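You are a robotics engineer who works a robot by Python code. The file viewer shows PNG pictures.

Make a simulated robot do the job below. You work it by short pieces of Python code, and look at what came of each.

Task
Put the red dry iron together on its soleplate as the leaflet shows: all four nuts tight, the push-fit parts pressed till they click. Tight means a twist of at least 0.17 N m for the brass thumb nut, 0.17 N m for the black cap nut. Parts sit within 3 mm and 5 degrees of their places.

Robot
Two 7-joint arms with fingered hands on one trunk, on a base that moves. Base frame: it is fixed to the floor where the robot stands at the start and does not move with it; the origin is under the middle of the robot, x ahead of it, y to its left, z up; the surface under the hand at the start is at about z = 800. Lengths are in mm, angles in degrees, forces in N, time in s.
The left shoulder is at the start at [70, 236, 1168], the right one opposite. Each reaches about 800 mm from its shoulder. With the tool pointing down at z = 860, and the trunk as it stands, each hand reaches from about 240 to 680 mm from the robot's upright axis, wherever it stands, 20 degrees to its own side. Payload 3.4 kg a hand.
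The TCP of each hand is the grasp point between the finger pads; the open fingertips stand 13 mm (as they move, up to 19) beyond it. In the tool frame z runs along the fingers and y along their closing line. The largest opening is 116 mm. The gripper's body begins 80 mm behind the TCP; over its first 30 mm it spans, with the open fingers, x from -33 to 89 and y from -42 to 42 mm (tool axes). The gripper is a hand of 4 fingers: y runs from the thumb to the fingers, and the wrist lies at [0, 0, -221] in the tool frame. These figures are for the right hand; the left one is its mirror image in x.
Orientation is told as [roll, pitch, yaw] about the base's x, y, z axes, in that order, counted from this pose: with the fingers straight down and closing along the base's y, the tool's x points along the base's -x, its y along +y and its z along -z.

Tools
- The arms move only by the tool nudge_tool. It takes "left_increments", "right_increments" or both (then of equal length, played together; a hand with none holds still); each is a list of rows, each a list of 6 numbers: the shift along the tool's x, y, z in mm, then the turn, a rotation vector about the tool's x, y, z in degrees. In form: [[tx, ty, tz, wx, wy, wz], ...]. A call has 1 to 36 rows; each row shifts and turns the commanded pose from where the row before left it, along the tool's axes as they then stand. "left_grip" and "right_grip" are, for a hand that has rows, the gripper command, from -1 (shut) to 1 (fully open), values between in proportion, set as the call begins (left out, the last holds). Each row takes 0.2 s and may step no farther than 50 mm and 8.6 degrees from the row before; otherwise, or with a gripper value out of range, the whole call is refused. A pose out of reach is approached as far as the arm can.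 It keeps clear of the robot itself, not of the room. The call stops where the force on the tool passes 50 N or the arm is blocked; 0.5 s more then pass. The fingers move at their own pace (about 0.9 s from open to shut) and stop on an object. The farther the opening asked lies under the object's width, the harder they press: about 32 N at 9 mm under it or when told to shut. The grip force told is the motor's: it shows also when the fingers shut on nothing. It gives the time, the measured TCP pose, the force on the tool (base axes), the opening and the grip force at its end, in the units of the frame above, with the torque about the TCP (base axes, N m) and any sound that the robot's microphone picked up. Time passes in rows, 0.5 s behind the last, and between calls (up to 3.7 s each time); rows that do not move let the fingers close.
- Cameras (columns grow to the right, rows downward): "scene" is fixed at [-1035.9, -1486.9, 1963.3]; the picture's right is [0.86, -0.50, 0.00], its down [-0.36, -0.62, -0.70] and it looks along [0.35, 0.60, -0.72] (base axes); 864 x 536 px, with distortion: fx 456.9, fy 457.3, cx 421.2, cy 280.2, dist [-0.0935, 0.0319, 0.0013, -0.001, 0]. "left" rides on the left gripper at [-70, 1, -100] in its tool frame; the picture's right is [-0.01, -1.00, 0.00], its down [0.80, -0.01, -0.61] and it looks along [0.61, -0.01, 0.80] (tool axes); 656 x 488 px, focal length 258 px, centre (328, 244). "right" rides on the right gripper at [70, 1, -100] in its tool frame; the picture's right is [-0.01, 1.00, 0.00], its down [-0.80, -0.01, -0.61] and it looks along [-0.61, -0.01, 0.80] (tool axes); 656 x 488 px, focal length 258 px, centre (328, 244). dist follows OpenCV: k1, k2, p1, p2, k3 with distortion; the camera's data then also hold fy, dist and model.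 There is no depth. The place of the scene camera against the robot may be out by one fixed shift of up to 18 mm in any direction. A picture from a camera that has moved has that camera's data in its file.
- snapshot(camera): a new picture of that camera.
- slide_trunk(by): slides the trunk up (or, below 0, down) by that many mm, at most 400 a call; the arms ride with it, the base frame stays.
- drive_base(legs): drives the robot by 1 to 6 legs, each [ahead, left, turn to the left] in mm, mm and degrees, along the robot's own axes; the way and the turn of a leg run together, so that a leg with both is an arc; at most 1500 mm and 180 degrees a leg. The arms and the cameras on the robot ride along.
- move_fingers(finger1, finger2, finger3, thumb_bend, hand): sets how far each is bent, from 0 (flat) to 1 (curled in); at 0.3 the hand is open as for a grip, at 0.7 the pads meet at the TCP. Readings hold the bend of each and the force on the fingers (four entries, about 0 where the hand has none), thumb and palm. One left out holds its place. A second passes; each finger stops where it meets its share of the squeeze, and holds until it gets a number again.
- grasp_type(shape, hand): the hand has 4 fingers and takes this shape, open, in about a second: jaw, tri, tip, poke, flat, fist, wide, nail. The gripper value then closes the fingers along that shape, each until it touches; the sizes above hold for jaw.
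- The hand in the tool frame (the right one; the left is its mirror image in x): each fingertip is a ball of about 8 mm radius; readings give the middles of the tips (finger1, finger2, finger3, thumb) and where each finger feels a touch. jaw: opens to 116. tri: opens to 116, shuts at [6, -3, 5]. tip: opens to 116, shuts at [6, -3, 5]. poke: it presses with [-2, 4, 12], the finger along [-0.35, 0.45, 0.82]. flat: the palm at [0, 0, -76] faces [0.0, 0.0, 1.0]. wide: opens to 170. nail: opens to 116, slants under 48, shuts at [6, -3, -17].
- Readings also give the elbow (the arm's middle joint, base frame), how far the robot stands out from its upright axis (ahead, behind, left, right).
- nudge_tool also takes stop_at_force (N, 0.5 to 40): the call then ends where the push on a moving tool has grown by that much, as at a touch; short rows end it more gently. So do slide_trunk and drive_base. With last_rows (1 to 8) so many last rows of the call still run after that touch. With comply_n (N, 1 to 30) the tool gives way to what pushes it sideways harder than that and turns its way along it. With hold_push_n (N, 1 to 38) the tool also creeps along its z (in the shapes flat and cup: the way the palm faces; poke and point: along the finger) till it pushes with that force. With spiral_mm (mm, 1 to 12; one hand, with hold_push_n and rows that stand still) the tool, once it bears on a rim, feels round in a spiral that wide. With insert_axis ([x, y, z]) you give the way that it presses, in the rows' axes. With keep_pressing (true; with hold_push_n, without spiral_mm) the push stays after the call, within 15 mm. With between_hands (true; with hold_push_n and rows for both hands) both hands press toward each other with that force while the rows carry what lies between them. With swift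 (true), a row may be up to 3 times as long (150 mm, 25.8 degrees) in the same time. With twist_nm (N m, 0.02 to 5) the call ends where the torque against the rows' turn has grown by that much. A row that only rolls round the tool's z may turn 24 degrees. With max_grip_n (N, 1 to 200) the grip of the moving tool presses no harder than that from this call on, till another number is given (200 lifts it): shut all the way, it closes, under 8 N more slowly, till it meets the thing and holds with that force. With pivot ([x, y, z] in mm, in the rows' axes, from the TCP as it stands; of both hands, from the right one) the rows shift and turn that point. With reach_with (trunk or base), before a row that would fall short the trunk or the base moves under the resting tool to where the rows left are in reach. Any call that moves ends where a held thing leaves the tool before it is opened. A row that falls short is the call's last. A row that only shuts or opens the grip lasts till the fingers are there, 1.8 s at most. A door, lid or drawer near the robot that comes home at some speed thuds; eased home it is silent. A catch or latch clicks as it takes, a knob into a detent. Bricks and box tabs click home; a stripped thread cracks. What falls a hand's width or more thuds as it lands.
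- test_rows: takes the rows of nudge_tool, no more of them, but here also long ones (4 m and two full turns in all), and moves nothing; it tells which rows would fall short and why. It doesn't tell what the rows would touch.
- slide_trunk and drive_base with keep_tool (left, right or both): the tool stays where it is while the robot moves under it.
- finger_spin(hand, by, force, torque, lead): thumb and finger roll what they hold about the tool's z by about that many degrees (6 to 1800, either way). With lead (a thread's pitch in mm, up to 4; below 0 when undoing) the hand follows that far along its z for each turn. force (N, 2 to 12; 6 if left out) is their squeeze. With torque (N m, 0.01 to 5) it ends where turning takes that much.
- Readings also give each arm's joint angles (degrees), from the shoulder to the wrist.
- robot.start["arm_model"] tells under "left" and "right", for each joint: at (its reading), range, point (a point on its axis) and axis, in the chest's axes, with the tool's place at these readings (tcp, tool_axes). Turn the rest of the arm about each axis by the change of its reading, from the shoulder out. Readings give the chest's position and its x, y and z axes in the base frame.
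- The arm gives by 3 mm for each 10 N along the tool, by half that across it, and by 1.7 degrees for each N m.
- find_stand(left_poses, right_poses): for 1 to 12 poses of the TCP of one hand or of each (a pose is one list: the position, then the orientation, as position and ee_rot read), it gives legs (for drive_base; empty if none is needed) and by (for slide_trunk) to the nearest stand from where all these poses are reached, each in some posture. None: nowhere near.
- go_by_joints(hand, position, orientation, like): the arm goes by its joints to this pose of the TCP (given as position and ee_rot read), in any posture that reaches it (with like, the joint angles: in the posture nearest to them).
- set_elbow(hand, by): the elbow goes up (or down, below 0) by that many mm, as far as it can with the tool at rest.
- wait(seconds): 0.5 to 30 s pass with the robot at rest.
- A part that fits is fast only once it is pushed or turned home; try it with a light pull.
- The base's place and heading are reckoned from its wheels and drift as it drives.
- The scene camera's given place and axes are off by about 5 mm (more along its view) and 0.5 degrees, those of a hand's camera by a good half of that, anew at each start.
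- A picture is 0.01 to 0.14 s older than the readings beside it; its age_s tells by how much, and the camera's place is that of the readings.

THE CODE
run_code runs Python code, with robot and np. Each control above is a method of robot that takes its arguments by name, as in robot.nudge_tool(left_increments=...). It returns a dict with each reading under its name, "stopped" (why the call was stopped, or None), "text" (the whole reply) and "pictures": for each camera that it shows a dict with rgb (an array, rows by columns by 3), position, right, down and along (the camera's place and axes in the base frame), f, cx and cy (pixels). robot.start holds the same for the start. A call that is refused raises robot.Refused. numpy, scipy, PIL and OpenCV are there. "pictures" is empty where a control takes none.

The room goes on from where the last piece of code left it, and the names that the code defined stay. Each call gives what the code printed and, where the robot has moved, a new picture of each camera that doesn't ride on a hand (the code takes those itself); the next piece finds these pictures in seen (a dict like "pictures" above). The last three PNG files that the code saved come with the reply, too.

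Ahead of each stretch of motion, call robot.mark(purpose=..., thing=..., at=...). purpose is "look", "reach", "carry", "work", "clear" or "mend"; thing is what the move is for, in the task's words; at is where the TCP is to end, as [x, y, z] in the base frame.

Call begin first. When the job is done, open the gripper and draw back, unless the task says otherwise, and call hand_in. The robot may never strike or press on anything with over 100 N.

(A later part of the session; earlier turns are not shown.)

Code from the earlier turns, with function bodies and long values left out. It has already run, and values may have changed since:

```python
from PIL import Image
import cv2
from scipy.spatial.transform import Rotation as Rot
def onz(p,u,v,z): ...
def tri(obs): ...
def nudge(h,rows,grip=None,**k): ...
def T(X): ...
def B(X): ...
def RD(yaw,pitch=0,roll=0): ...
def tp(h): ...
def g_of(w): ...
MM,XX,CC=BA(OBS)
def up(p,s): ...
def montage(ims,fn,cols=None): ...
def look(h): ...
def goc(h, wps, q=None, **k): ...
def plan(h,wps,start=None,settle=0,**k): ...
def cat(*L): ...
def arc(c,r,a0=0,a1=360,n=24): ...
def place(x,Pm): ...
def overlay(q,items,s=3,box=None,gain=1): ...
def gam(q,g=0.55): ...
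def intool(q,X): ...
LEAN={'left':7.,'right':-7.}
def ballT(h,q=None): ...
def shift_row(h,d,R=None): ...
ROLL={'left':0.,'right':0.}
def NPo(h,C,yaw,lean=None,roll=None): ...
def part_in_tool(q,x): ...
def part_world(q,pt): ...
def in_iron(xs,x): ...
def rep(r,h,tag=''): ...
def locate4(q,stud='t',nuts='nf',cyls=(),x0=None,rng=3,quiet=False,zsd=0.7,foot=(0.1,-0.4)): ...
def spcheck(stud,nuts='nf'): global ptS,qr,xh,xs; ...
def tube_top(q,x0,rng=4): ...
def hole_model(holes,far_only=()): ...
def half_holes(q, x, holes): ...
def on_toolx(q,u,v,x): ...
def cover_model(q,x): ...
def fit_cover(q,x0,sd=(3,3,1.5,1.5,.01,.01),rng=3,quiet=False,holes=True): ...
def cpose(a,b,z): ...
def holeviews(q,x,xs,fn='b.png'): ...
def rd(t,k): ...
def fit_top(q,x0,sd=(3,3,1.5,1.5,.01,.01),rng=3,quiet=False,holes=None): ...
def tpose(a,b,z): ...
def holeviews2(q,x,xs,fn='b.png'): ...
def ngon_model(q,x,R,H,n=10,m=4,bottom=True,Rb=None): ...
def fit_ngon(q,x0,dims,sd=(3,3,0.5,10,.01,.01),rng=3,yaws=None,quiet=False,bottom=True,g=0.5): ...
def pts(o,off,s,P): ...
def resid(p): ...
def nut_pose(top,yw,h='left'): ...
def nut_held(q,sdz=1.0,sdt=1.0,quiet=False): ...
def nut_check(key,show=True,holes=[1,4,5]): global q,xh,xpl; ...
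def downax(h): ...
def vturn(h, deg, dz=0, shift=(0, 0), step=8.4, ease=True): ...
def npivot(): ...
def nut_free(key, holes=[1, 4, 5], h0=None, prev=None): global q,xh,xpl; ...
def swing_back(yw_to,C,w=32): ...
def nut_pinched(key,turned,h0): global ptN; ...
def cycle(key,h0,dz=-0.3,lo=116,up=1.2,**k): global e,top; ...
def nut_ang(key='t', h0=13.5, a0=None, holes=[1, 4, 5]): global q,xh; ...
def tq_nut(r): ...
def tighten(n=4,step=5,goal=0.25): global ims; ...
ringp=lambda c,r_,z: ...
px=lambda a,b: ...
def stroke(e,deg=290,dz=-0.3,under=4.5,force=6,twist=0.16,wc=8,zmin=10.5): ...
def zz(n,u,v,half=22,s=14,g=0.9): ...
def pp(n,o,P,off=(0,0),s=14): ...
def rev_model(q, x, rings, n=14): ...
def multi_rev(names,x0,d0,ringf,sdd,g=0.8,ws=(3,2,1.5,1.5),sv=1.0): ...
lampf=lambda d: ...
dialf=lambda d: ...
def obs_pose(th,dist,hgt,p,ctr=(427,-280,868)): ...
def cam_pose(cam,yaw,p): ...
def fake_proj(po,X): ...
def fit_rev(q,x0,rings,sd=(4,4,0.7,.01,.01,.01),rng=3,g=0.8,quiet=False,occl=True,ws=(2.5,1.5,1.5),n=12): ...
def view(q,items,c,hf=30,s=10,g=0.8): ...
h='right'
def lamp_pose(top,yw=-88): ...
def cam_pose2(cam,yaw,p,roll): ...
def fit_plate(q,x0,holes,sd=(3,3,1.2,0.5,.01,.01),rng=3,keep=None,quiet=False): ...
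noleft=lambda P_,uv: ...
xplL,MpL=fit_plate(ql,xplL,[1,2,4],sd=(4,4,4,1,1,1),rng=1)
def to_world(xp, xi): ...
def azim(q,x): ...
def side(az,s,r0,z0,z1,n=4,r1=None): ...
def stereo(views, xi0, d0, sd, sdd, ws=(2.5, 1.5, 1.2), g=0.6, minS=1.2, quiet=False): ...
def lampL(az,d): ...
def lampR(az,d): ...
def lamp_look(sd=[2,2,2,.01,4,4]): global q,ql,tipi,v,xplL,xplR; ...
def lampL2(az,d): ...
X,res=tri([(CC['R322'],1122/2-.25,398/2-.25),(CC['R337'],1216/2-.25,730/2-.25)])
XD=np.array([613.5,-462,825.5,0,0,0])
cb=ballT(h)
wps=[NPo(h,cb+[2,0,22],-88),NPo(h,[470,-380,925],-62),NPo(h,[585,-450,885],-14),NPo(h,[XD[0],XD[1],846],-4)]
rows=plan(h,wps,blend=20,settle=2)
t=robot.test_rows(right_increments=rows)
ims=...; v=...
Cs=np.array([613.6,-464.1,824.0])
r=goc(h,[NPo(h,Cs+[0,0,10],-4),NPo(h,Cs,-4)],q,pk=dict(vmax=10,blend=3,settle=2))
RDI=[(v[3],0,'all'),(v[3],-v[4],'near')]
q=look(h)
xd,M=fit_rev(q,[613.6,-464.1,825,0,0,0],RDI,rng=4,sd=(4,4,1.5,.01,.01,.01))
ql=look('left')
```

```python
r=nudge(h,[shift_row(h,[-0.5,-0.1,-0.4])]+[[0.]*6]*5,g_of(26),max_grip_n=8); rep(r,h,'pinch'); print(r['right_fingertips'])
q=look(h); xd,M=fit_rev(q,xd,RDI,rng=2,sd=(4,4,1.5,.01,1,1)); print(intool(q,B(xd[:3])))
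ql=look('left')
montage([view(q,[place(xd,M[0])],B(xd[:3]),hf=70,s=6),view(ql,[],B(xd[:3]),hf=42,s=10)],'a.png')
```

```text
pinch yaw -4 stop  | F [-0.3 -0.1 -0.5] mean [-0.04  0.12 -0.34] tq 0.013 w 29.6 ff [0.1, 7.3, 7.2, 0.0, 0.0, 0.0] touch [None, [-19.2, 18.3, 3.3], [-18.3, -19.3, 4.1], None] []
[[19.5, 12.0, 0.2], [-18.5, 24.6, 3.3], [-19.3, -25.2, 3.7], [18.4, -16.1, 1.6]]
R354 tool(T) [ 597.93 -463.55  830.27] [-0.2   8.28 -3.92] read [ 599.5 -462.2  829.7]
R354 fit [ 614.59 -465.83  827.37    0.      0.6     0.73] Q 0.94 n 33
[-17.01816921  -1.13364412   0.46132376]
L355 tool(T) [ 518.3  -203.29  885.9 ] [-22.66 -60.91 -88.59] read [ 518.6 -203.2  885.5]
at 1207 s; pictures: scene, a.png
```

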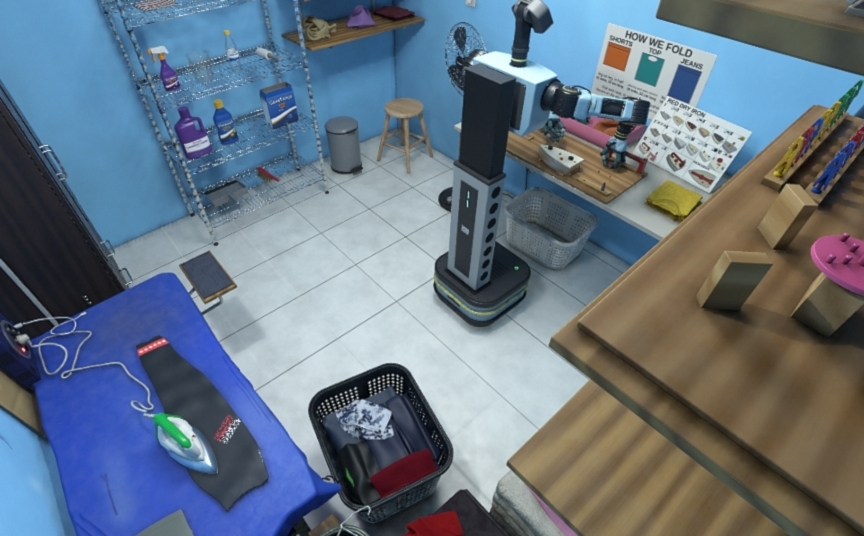

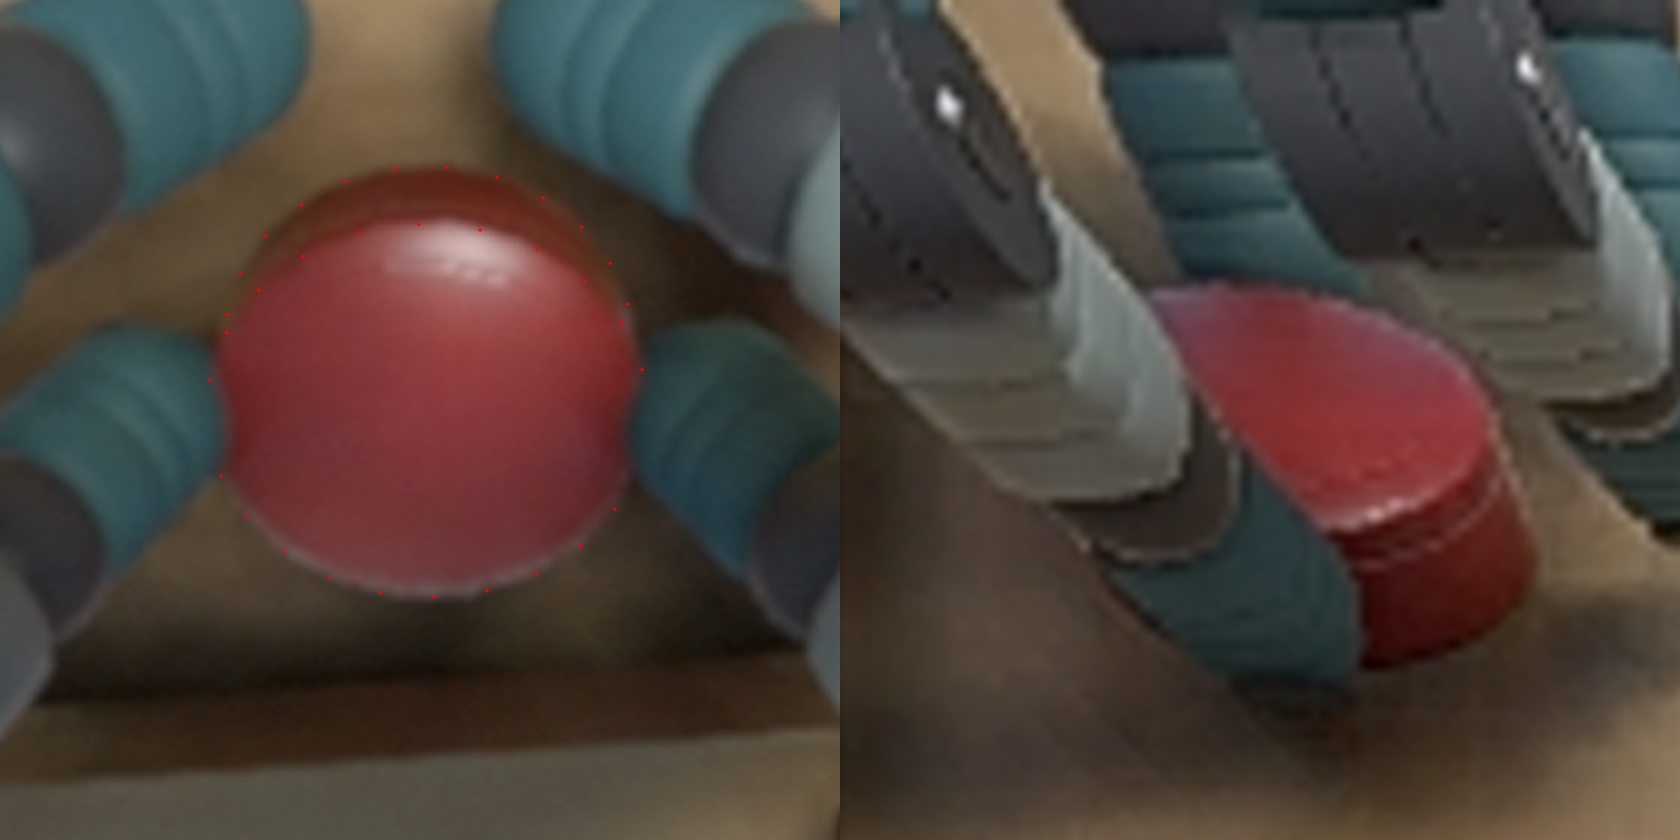

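```python
xd=np.r_[xd[:3]+[0.9,0,-1.6],0,0,0]; ptD=part_in_tool(q,xd); print(ptD[0])
def dial_pose(top,yw=-88): R=RD(yw,LEAN[h],ROLL[h]); return (B(top)-R@ptD[0],R)
xplR=np.array([425.7,-354.4,867.8,-0.1,0,0]); HD=T(place(xplR,[0,60,0]))
wps=[dial_pose(xd[:3]+[-2,0,22],-4),dial_pose([555,-425,890],-30),dial_pose([470,-335,915],-78),dial_pose([HD[0]+5,HD[1]-3,910],-88),dial_pose(HD+[0,0,29])]
rows=plan(h,wps,start=q['tool'],blend=15,vmax=36,settle=2); t=robot.test_rows(right_increments=rows); print(len(rows),t['text'][:100])
if 'short' not in t['text']:
    robot.mark(purpose='carry',thing='red dial',at=dial_pose(HD+[0,0,12])[0].tolist())
    r=nudge(h,rows); rep(r,h,'carry')
    q=look(h); xplR,Mp=fit_plate(q,xplR,[4,5],keep=None); ql=look('left'); xplL,MpL=fit_plate(ql,xplL,[4],sd=(3,3,3,.5,.5,.5),rng=2)
    xd,M=fit_rev(q,part_world(q,ptD),RDI,rng=2,sd=(4,4,1.5,.01,2,2)); print(intool(q,B(xd[:3])),in_iron(xplR,xd)-[0,60,0])
    Image.fromarray(overlay(gam(q,0.8),[place(xplR,Mp[0]),place(xd,M[0])],s=3,box=(170,0,490,340))).save('a.png')
    Image.fromarray(overlay(gam(ql,0.7),[place(xplL,MpL[0])],s=5,box=(280,10,520,240))).save('b.png')
```

```text
[-18.13705228  -1.06702343   1.91516777]
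16 every row is in reach
right fingertips at the last pose, as now bent (base frame): [[476.0, -178.0, 
carry yaw -88 stop  | F [0.1 0.3 0. ] mean [-0.08  0.77 -0.09] tq -0.011 w 29.6 ff [0.0, 7.2, 7.1, 0.0, 0.0, 0.0] touch [None, [-19.2, 18.4, 4.0], [-17.5, -18.8, 4.5], None] []
R356 tool(T) [ 427.32 -274.79  903.24] [  0.13   7.79 -87.98] read [ 426.1 -275.5  902.5]
R356 plate [ 424.42 -353.03  867.65   -0.15   -0.      0.  ] Q 0.81 n 83
L357 tool(T) [ 518.35 -203.12  885.9 ] [-22.65 -60.92 -88.6 ] read [ 518.6 -203.   885.5]
L357 plate [ 426.52 -353.67  867.16    0.28    0.03   -0.23] Q 0.85 n 86
R356 fit [ 426.78 -291.95  898.65  -84.11    0.14   -1.22] Q 0.79 n 33
[-17.58918933  -1.14585431   2.2264576 ] [ 2.20162407  1.09132079 30.99989494]
at 1210 s; pictures: scene, a.png, b.png
```

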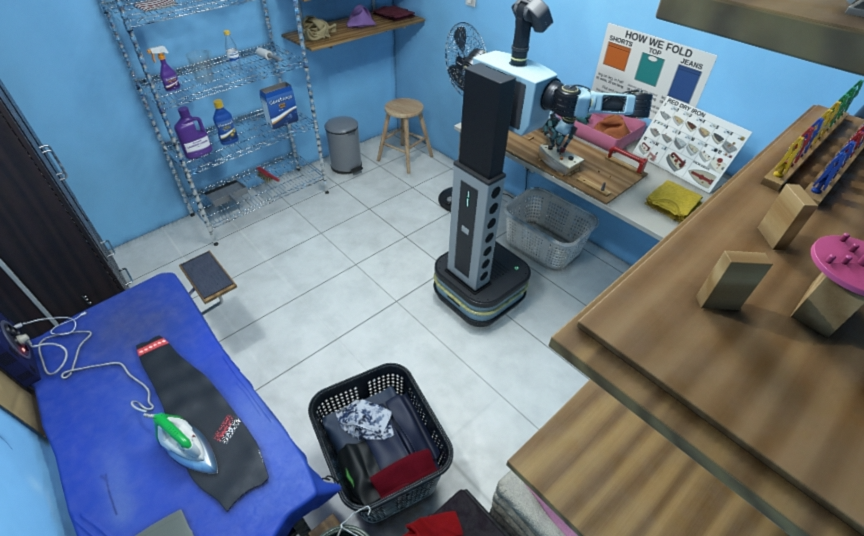

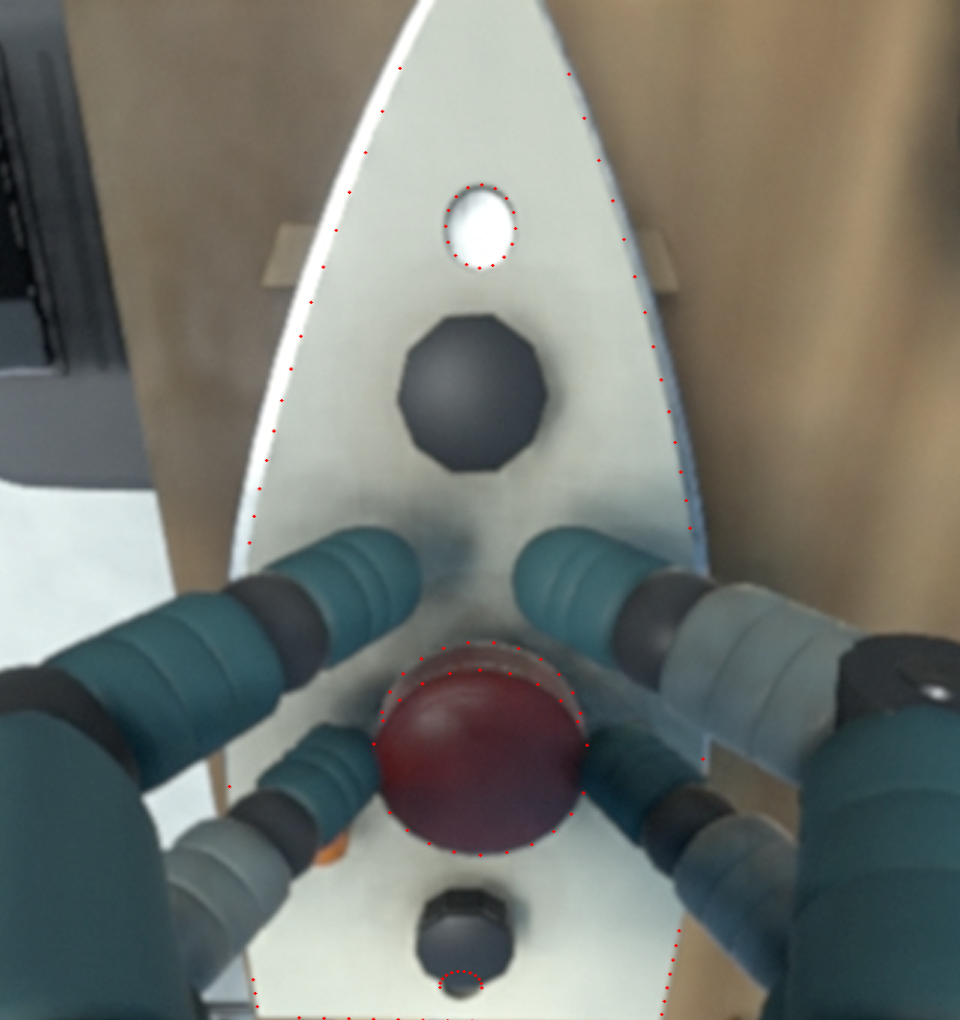

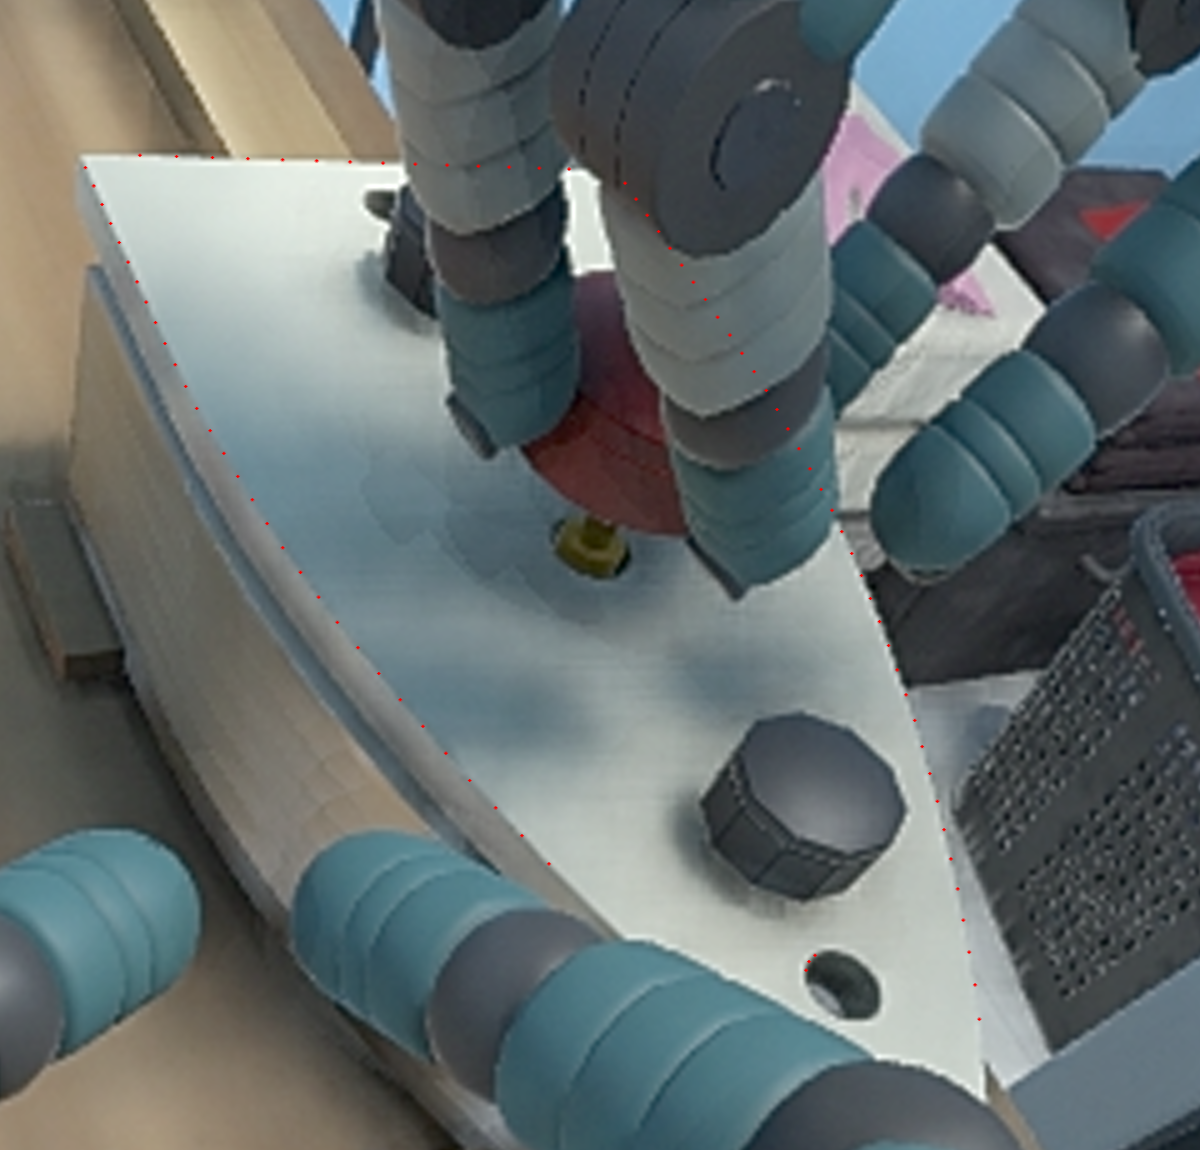

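```python
xa,_=fit_top(CC['L304'],[428.92,-355.4,867.59,0.17,0,0],holes=[1,2,5]); xb,_=fit_plate(CC['L340'],[426.22,-354.05,867.08,0.21,-0.07,-0.06],[1,2,4],sd=(4,4,4,1,1,1),rng=1); xc,_=fit_plate(CC['L323'],[425.96,-354.08,869.02,0.14,-0.01,0.07],[1,2,4],sd=(4,4,4,1,1,1),rng=1)
def shaftM(az,d): return cat(side(az,1,d[0],-1.5,-7.0,5),side(az,-1,d[0],-1.5,-7.0,5),arc([0,0,0],d[1],az+180-60,az+180+60,7))
v,P_=stereo([(CC['L304'],xa,shaftM),(CC['L340'],xb,shaftM),(CC['L323'],xc,shaftM)],[0.5,60,9,0,0,0],[2.6,2.0],[2,2,2,.01,.5,.5],[.5,.5],g=0.9)
SH=v[:3].copy()
montage([view(CC[n],[p_],place(x_,[0,60,5]),22,14,0.9) for n,p_,x_ in zip(['L304','L340','L323'],P_,[xa,xb,xc])],'a.png')
keepR=lambda P_,uv: ~((P_[:,1]<-15)&(P_[:,1]>-32)&(np.abs(P_[:,0])<8))
xplR,Mp=fit_plate(q,xplR,[4],keep=keepR,rng=1,sd=(3,3,2,0.5,.01,.01))
def dialL(az,d): return cat(arc([0,0,-d[1]],d[0],az-42,az+20,10),arc([0,0,0],d[0],az-30,az-2,5))
def dialR(az,d): return cat(arc([0,0,-d[1]],d[0],az-70,az+70,13),arc([0,0,0],d[0],az-60,az+60,11),arc([0,0,0],d[0],az+180-65,az+180+65,13))
xi0=np.r_[in_iron(xplR,xd),0,0,0]
v,P_=stereo([(ql,xplL,dialL),(q,xplR,dialR)],xi0,[18.58,11.48],[2,2,2,.01,3,3],[.2,.2],ws=(2.5,2,1.2))
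Qi=Rot.from_euler('zxy',v[3:6],degrees=True).as_matrix(); print('socket vs shaft tip',(v[:3]+Qi@[0,0,-11.5]-SH).round(2))
montage([view(ql,[P_[0]],place(xplL,[0,60,18]),42,10,0.6),view(q,[P_[1]],place(xplR,[0,60,28]),42,10,0.6)],'b.png')
```

```text
L304 top plate [ 428.92 -355.38  867.61    0.18   -0.     -0.  ] Q 0.98 in tool [-20.94   0.64  44.05]
L340 plate [ 426.22 -354.05  867.08    0.21   -0.08   -0.06] Q 0.90 n 109
L323 plate [ 425.94 -354.1   869.      0.15   -0.02    0.07] Q 1.00 n 122
stereo [ 0.04 59.64  8.47 -0.   -0.11  0.04  2.75  3.06] +- [0.11 0.08 0.24 0.01 0.47 0.49 0.04 0.19]
R356 plate [ 424.38 -353.03  867.65   -0.17   -0.      0.  ] Q 0.87 n 70
stereo [ 2.3  60.22 29.54 -0.    0.16 -1.23 18.75 11.77] +- [0.06 0.13 0.19 0.01 0.37 0.43 0.06 0.13]
socket vs shaft tip [2.51 0.61 9.57]
at 1210 s; pictures: a.png, b.png
```

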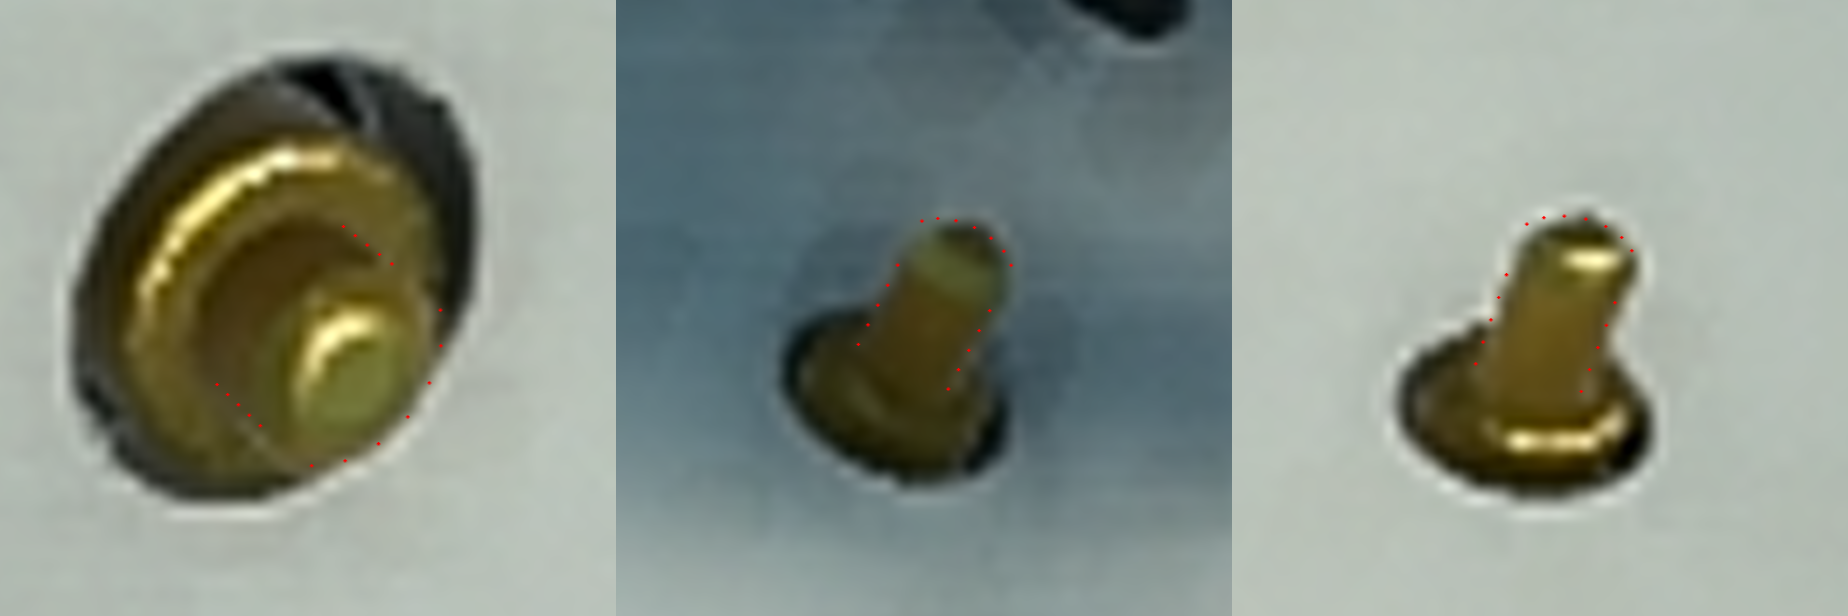

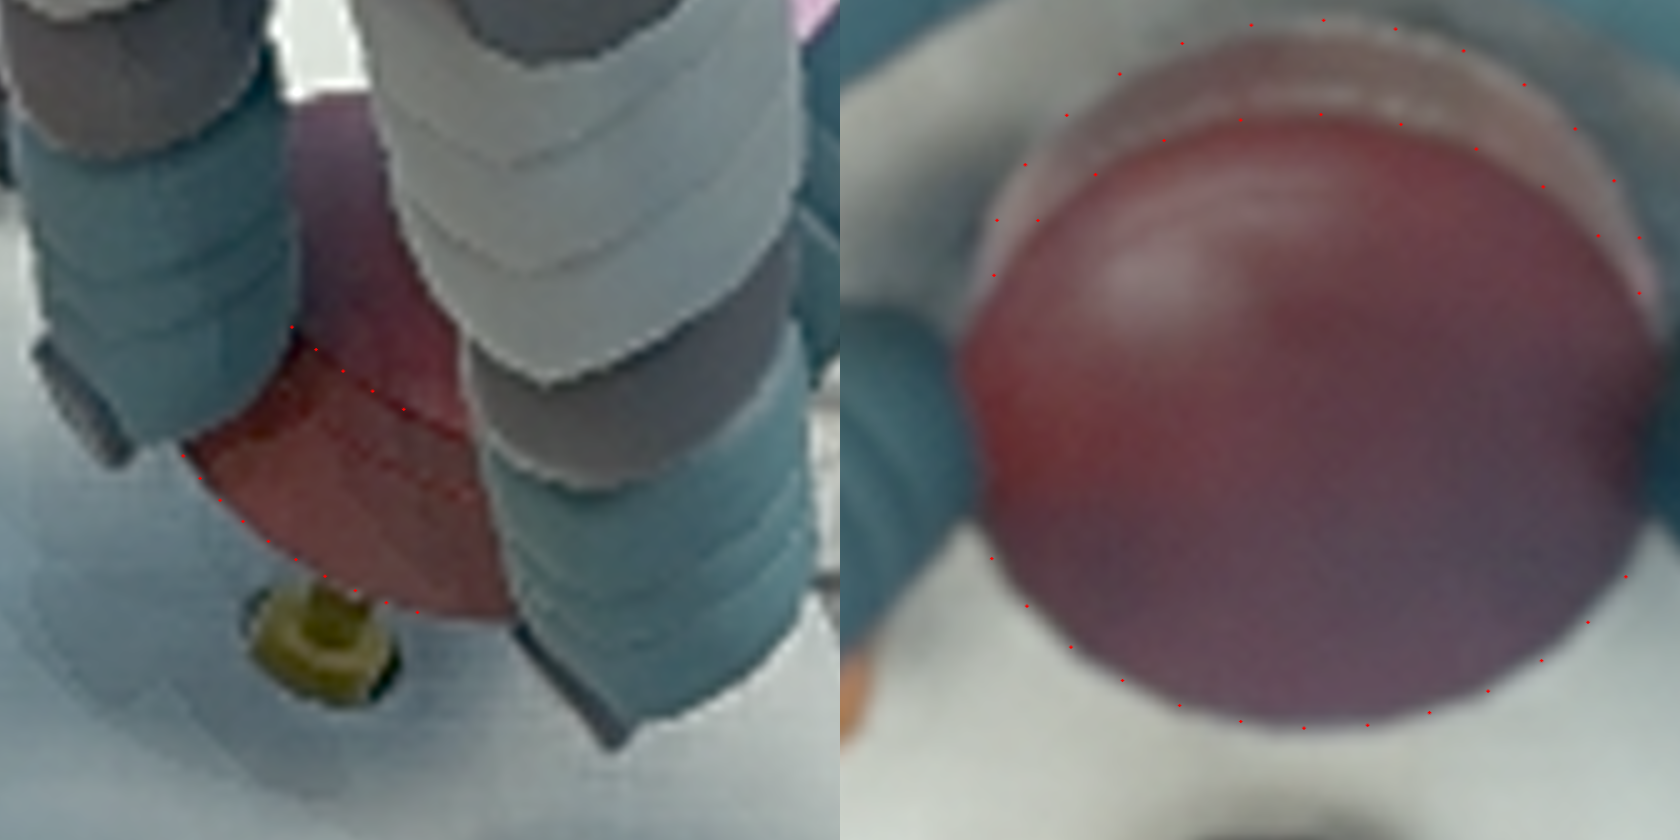

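```python
ptD=part_in_tool(q,to_world(xplR,v[:6])); DD=v[6:].copy()
def dial_look():
    global q,ql,xplR,xplL,v,sock
    q=look(h); xplR,Mp=fit_plate(q,xplR,[4],keep=keepR,rng=2.5,sd=(3,3,2,0.5,.01,.01)); ql=look('left'); xplL,MpL=fit_plate(ql,xplL,[4],sd=(3,3,3,.5,.5,.5),rng=1)
    x=part_world(q,ptD); xi0=np.r_[in_iron(xplR,x),0,x[4:]]
    v,P_=stereo([(ql,xplL,dialL),(q,xplR,dialR)],xi0,DD,[2,2,2,.01,3,3],[.03,.05],ws=(2.5,2,1.2))
    Qi=Rot.from_euler('zxy',v[3:6],degrees=True).as_matrix(); sock=v[:3]+Qi@[0,0,-DD[1]]-[SH[0],SH[1],0]; print('socket vs shaft, bottom over plate',sock.round(2),'| tool alone',(xi0[:3]-[SH[0],SH[1],DD[1]]).round(2))
    montage([view(ql,[P_[0]],place(xplL,[0,60,12]),42,10,0.6),view(q,[P_[1]],place(xplR,[0,60,v[2]]),42,10,0.6)],'a.png')
r=nudge(h,[shift_row(h,[-1.6,-0.4,-3.2]),shift_row(h,[-0.8,-0.1,-3.2])]+[[0.]*6]*2); rep(r,h,'hover')
dial_look()
```

```text
hover yaw -88 stop  | F [ 0.1 -0.4 -0.6] mean [ 0.21  0.06 -0.47] tq -0.012 w 29.6 ff [0.0, 7.2, 7.2, 0.0, 0.1, 0.1] touch [None, [-19.0, 18.1, 3.7], [-18.3, -18.3, 3.9], None] []
R358 tool(T) [ 425.37 -276.25  896.34] [  0.14   7.68 -87.91] read [ 425.9 -275.1  896. ]
R358 plate [ 425.49 -355.2   867.88   -0.02   -0.01    0.  ] Q 0.92 n 71
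L359 tool(T) [ 518.4  -203.47  886.55] [-22.74 -60.94 -88.54] read [ 518.5 -202.4  886.2]
L359 plate [ 426.2  -354.42  867.71    0.49   -0.22    0.11] Q 0.82 n 85
stereo [-0.58 60.91 22.59 -0.   -0.04 -2.19 18.74 11.79] +- [0.06 0.1  0.14 0.01 0.29 0.42 0.03 0.05]
socket vs shaft, bottom over plate [-0.17  1.27 10.83] | tool alone [-0.61  1.27 10.67]
at 1211 s; pictures: scene, a.png
```

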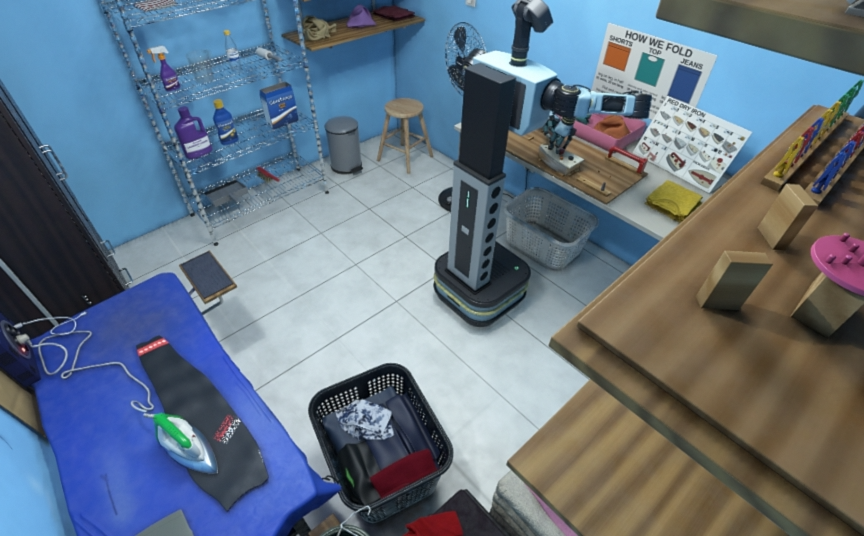

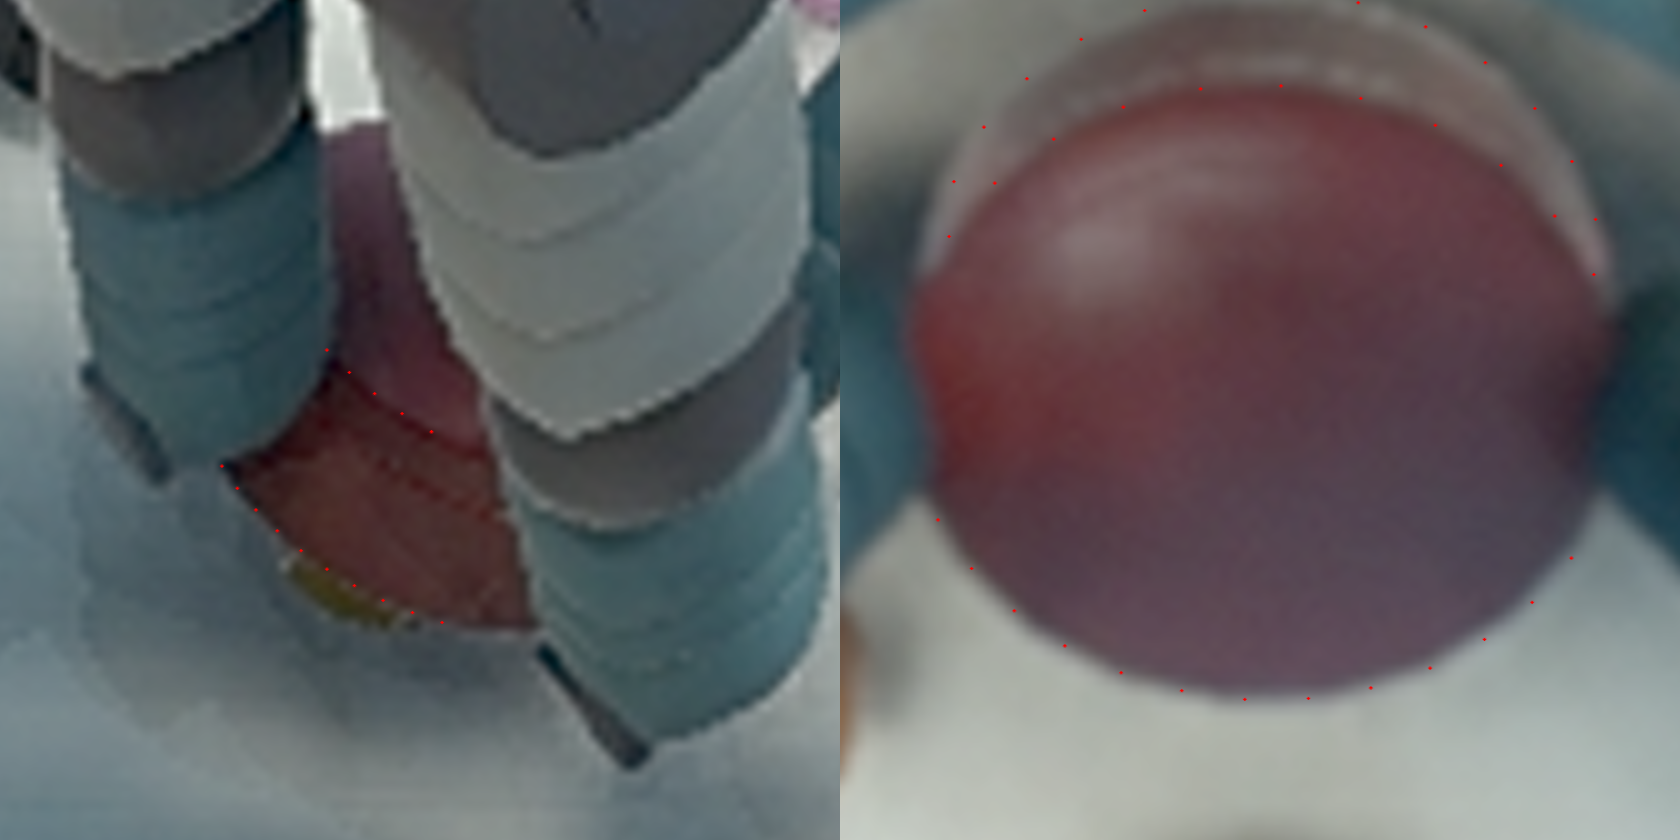

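```python
robot.mark(purpose='work',thing='red dial',at=dial_pose(HD+[0,0,12])[0].tolist())
r=nudge(h,[shift_row(h,[0.2,-1.1,0])]+[[0.]*6]*11,hold_push_n=3,insert_axis=downax(h)); rep(r,h,'set on'); print(r['right_fingertips'])
dial_look()
```

```text
|| heard: snap
set on yaw -88 stop  | F [-0.2  0.4  1.2] mean [ 0.05 -0.12  0.39] tq 0.004 w 29.7 ff [0.0, 7.3, 7.7, 0.1, 0.0, 0.0] touch [None, [-19.0, 17.9, 3.1], [-18.4, -19.0, 3.9], None] ['heard: snap']
[[19.5, 12.0, 0.2], [-18.5, 24.6, 3.3], [-19.3, -25.2, 3.7], [18.4, -16.1, 1.6]]
R360 tool(T) [ 425.34 -276.87  886.92] [  0.06   7.68 -87.91] read [ 425.9 -276.7  885.5]
R360 plate [ 424.86 -354.57  867.87   -0.     -0.01    0.  ] Q 0.88 n 73
L361 tool(T) [ 518.21 -203.53  886.54] [-22.71 -60.94 -88.57] read [ 518.3 -202.4  886.3]
L361 plate [ 426.6  -353.97  867.88    0.24    0.04   -0.22] Q 0.81 n 86
stereo [-0.25 59.45 13.68 -0.   -1.13 -2.18 18.71 11.76] +- [0.06 0.09 0.13 0.01 0.3  0.4  0.03 0.05]
socket vs shaft, bottom over plate [ 0.16 -0.42  1.92] | tool alone [-0.    0.02  1.27]
at 1213 s; pictures: scene, a.png
```

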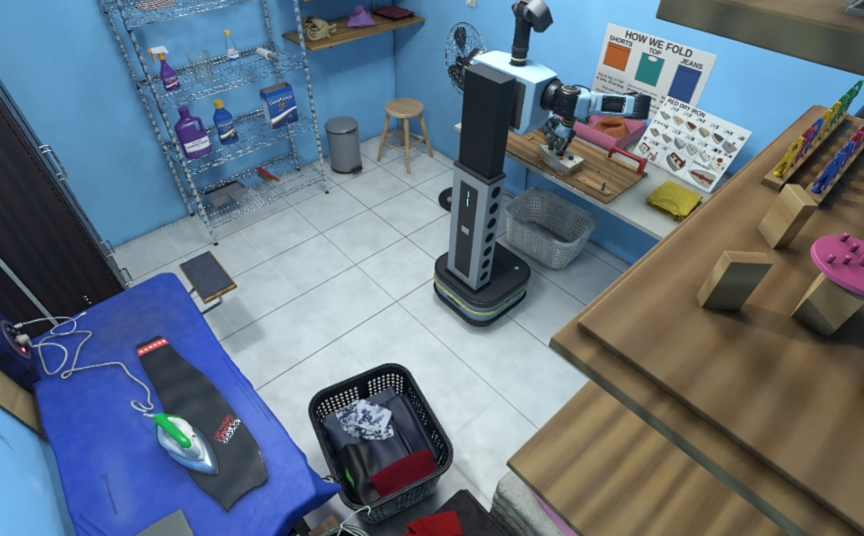

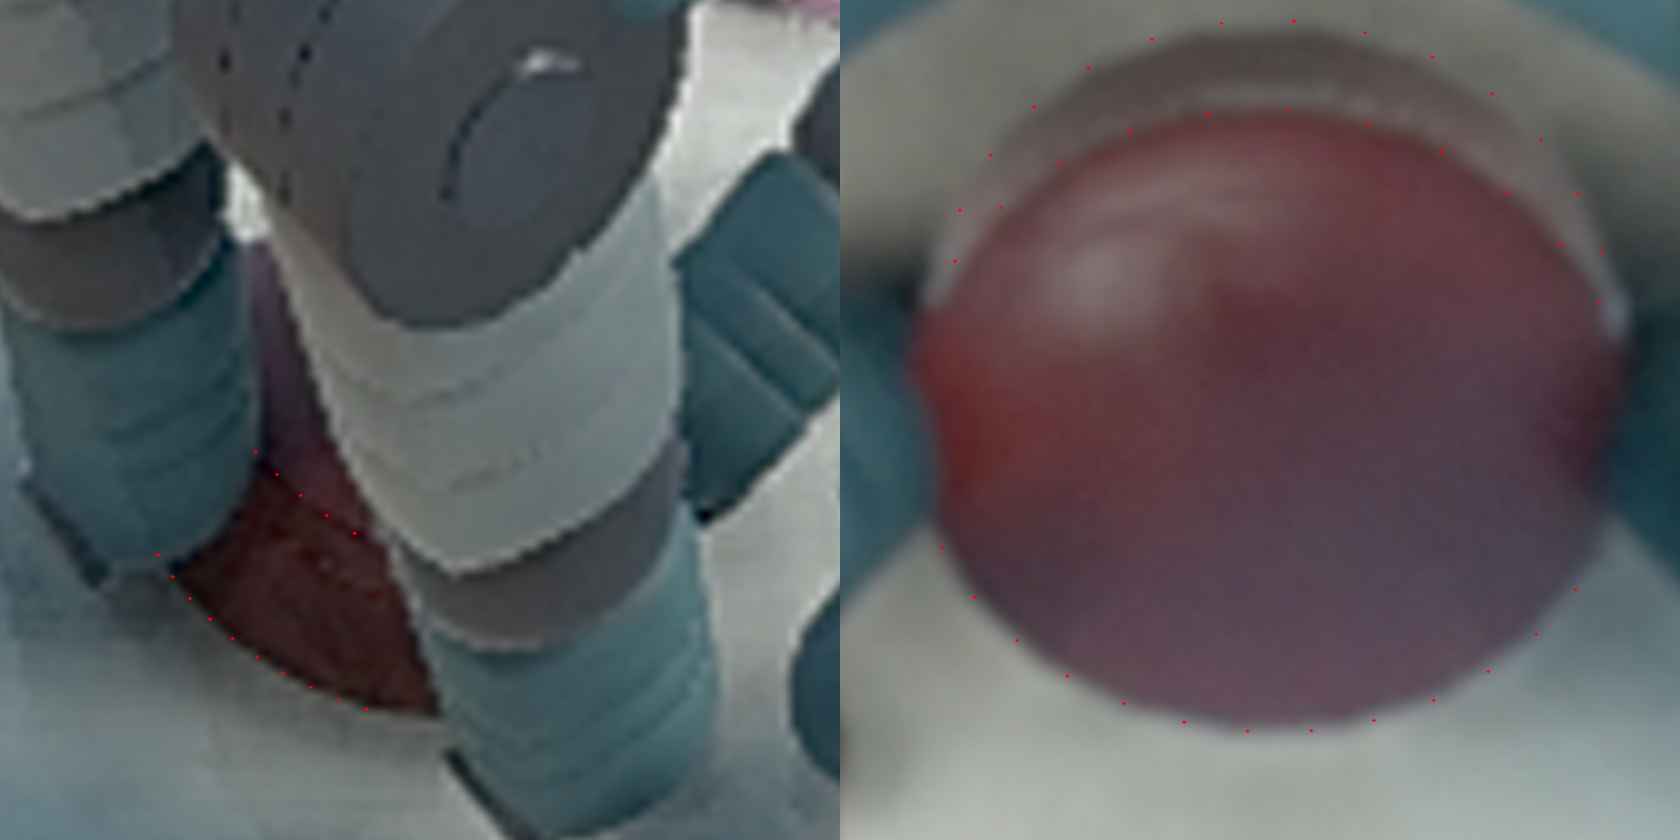

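```python
z0=tp(h)[0][2]
r=nudge(h,[shift_row(h,[0,0,-1.2])]+[[0.]*6]*3); rep(r,h,'press'); print(tp(h)[0][2]-z0)
r=nudge(h,[shift_row(h,[0,0,1.5]),shift_row(h,[0,0,1.5])]+[[0.]*6]*3); rep(r,h,'pull'); print(tp(h)[0][2]-z0)
dial_look()
```

```text
press yaw -88 stop  | F [-1.5 -0.4  3.9] mean [-0.23 -0.44  3.26] tq -0.003 w 29.7 ff [0.0, 7.2, 7.8, 0.1, 0.0, 0.0] touch [None, [-19.3, 18.1, 4.7], [-18.5, -19.0, 3.8], None] []
0.39999999999997726
pull yaw -88 stop  | F [-1.9  1.5 -2.5] mean [-0.63  1.03 -1.61] tq 0.033 w 29.7 ff [0.0, 6.7, 7.5, 0.0, 0.1, 0.1] touch [None, [-18.3, 18.4, 4.2], [-17.9, -19.2, 3.7], None] []
1.6000000000000227
R362 tool(T) [ 426.68 -277.58  886.67] [  0.11   7.85 -87.87] read [ 426.1 -277.1  887.1]
R362 plate [ 426.62 -354.73  867.28    0.05   -0.01    0.  ] Q 0.93 n 73
L363 tool(T) [ 518.34 -203.27  886.56] [-22.74 -60.95 -88.54] read [ 518.5 -202.2  886.3]
L363 plate [ 426.71 -353.69  867.92    0.02    0.27   -0.54] Q 0.80 n 86
stereo [-0.56 59.08 12.81 -0.   -0.05 -1.11 18.72 11.74] +- [0.06 0.09 0.13 0.01 0.29 0.38 0.03 0.05]
socket vs shaft, bottom over plate [-0.37 -0.57  1.04] | tool alone [-0.35 -0.5   1.55]
at 1215 s; pictures: scene, a.png
```

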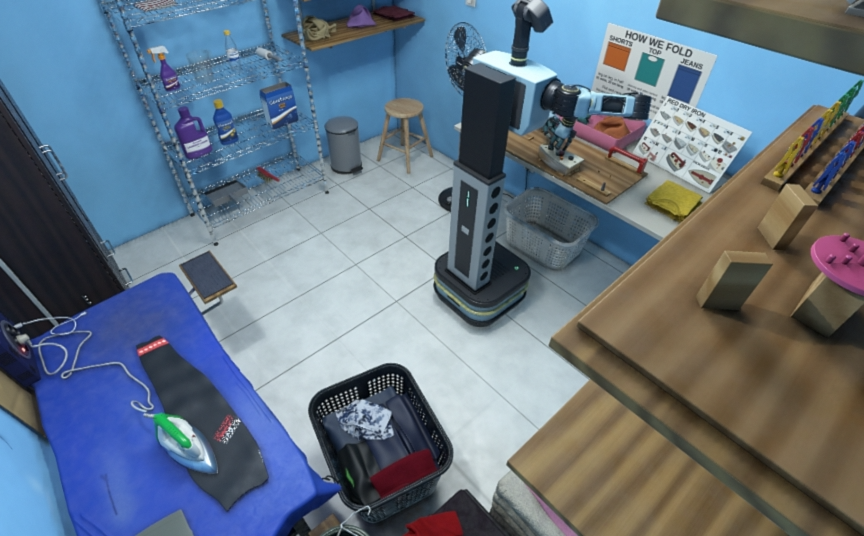

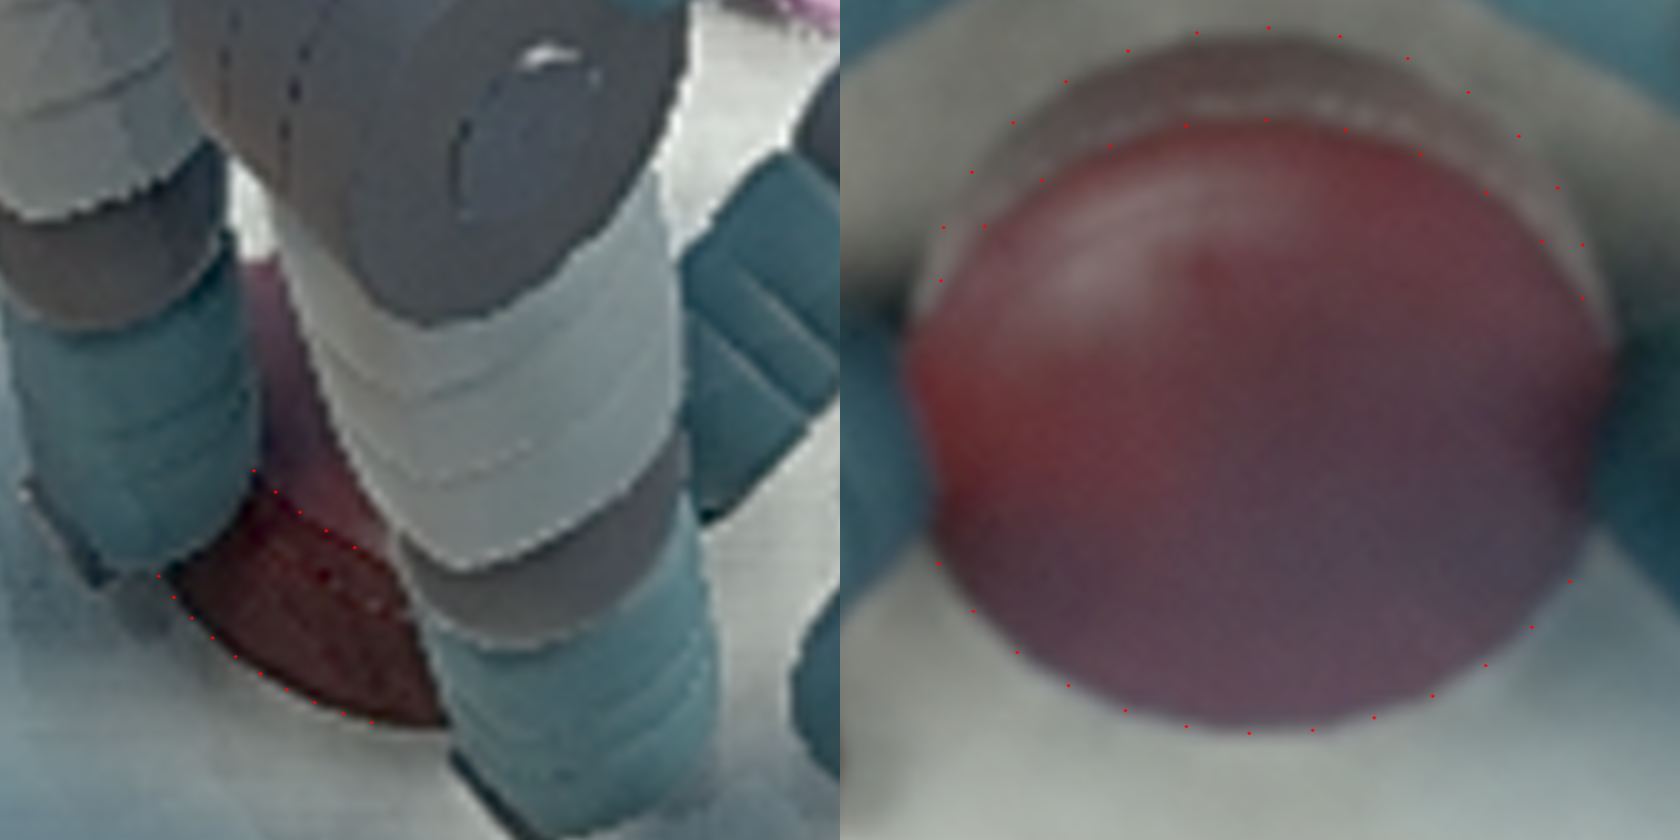

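```python
def crop(n,box,s,g=0.7):
    im=cv2.resize(gam(CC[n],g)['rgb'][box[1]:box[3],box[0]:box[2]],None,fx=s,fy=s,interpolation=cv2.INTER_CUBIC); cv2.putText(im,'%s %d,%d x%d'%(n,box[0],box[1],s),(3,14),0,0.5,(255,255,0),1); return im
montage([crop('L323',(0,0,130,180),6),crop('L363',(0,0,190,180),6)],'a.png') if False else None
Image.fromarray(np.hstack([crop('L323',(0,0,130,180),6),crop('L363',(0,0,190,180),6)])).save('a.png')
Image.fromarray(np.hstack([crop('R322',(476,40,656,230),5),crop('R337',(516,195,656,385),5)])).save('b.png')
Image.fromarray(np.vstack([crop('L304',(250,290,430,400),6),crop('R350',(280,285,460,395),6)])).save('c.png')
```

```text
at 1215 s; pictures: a.png, b.png, c.png
```

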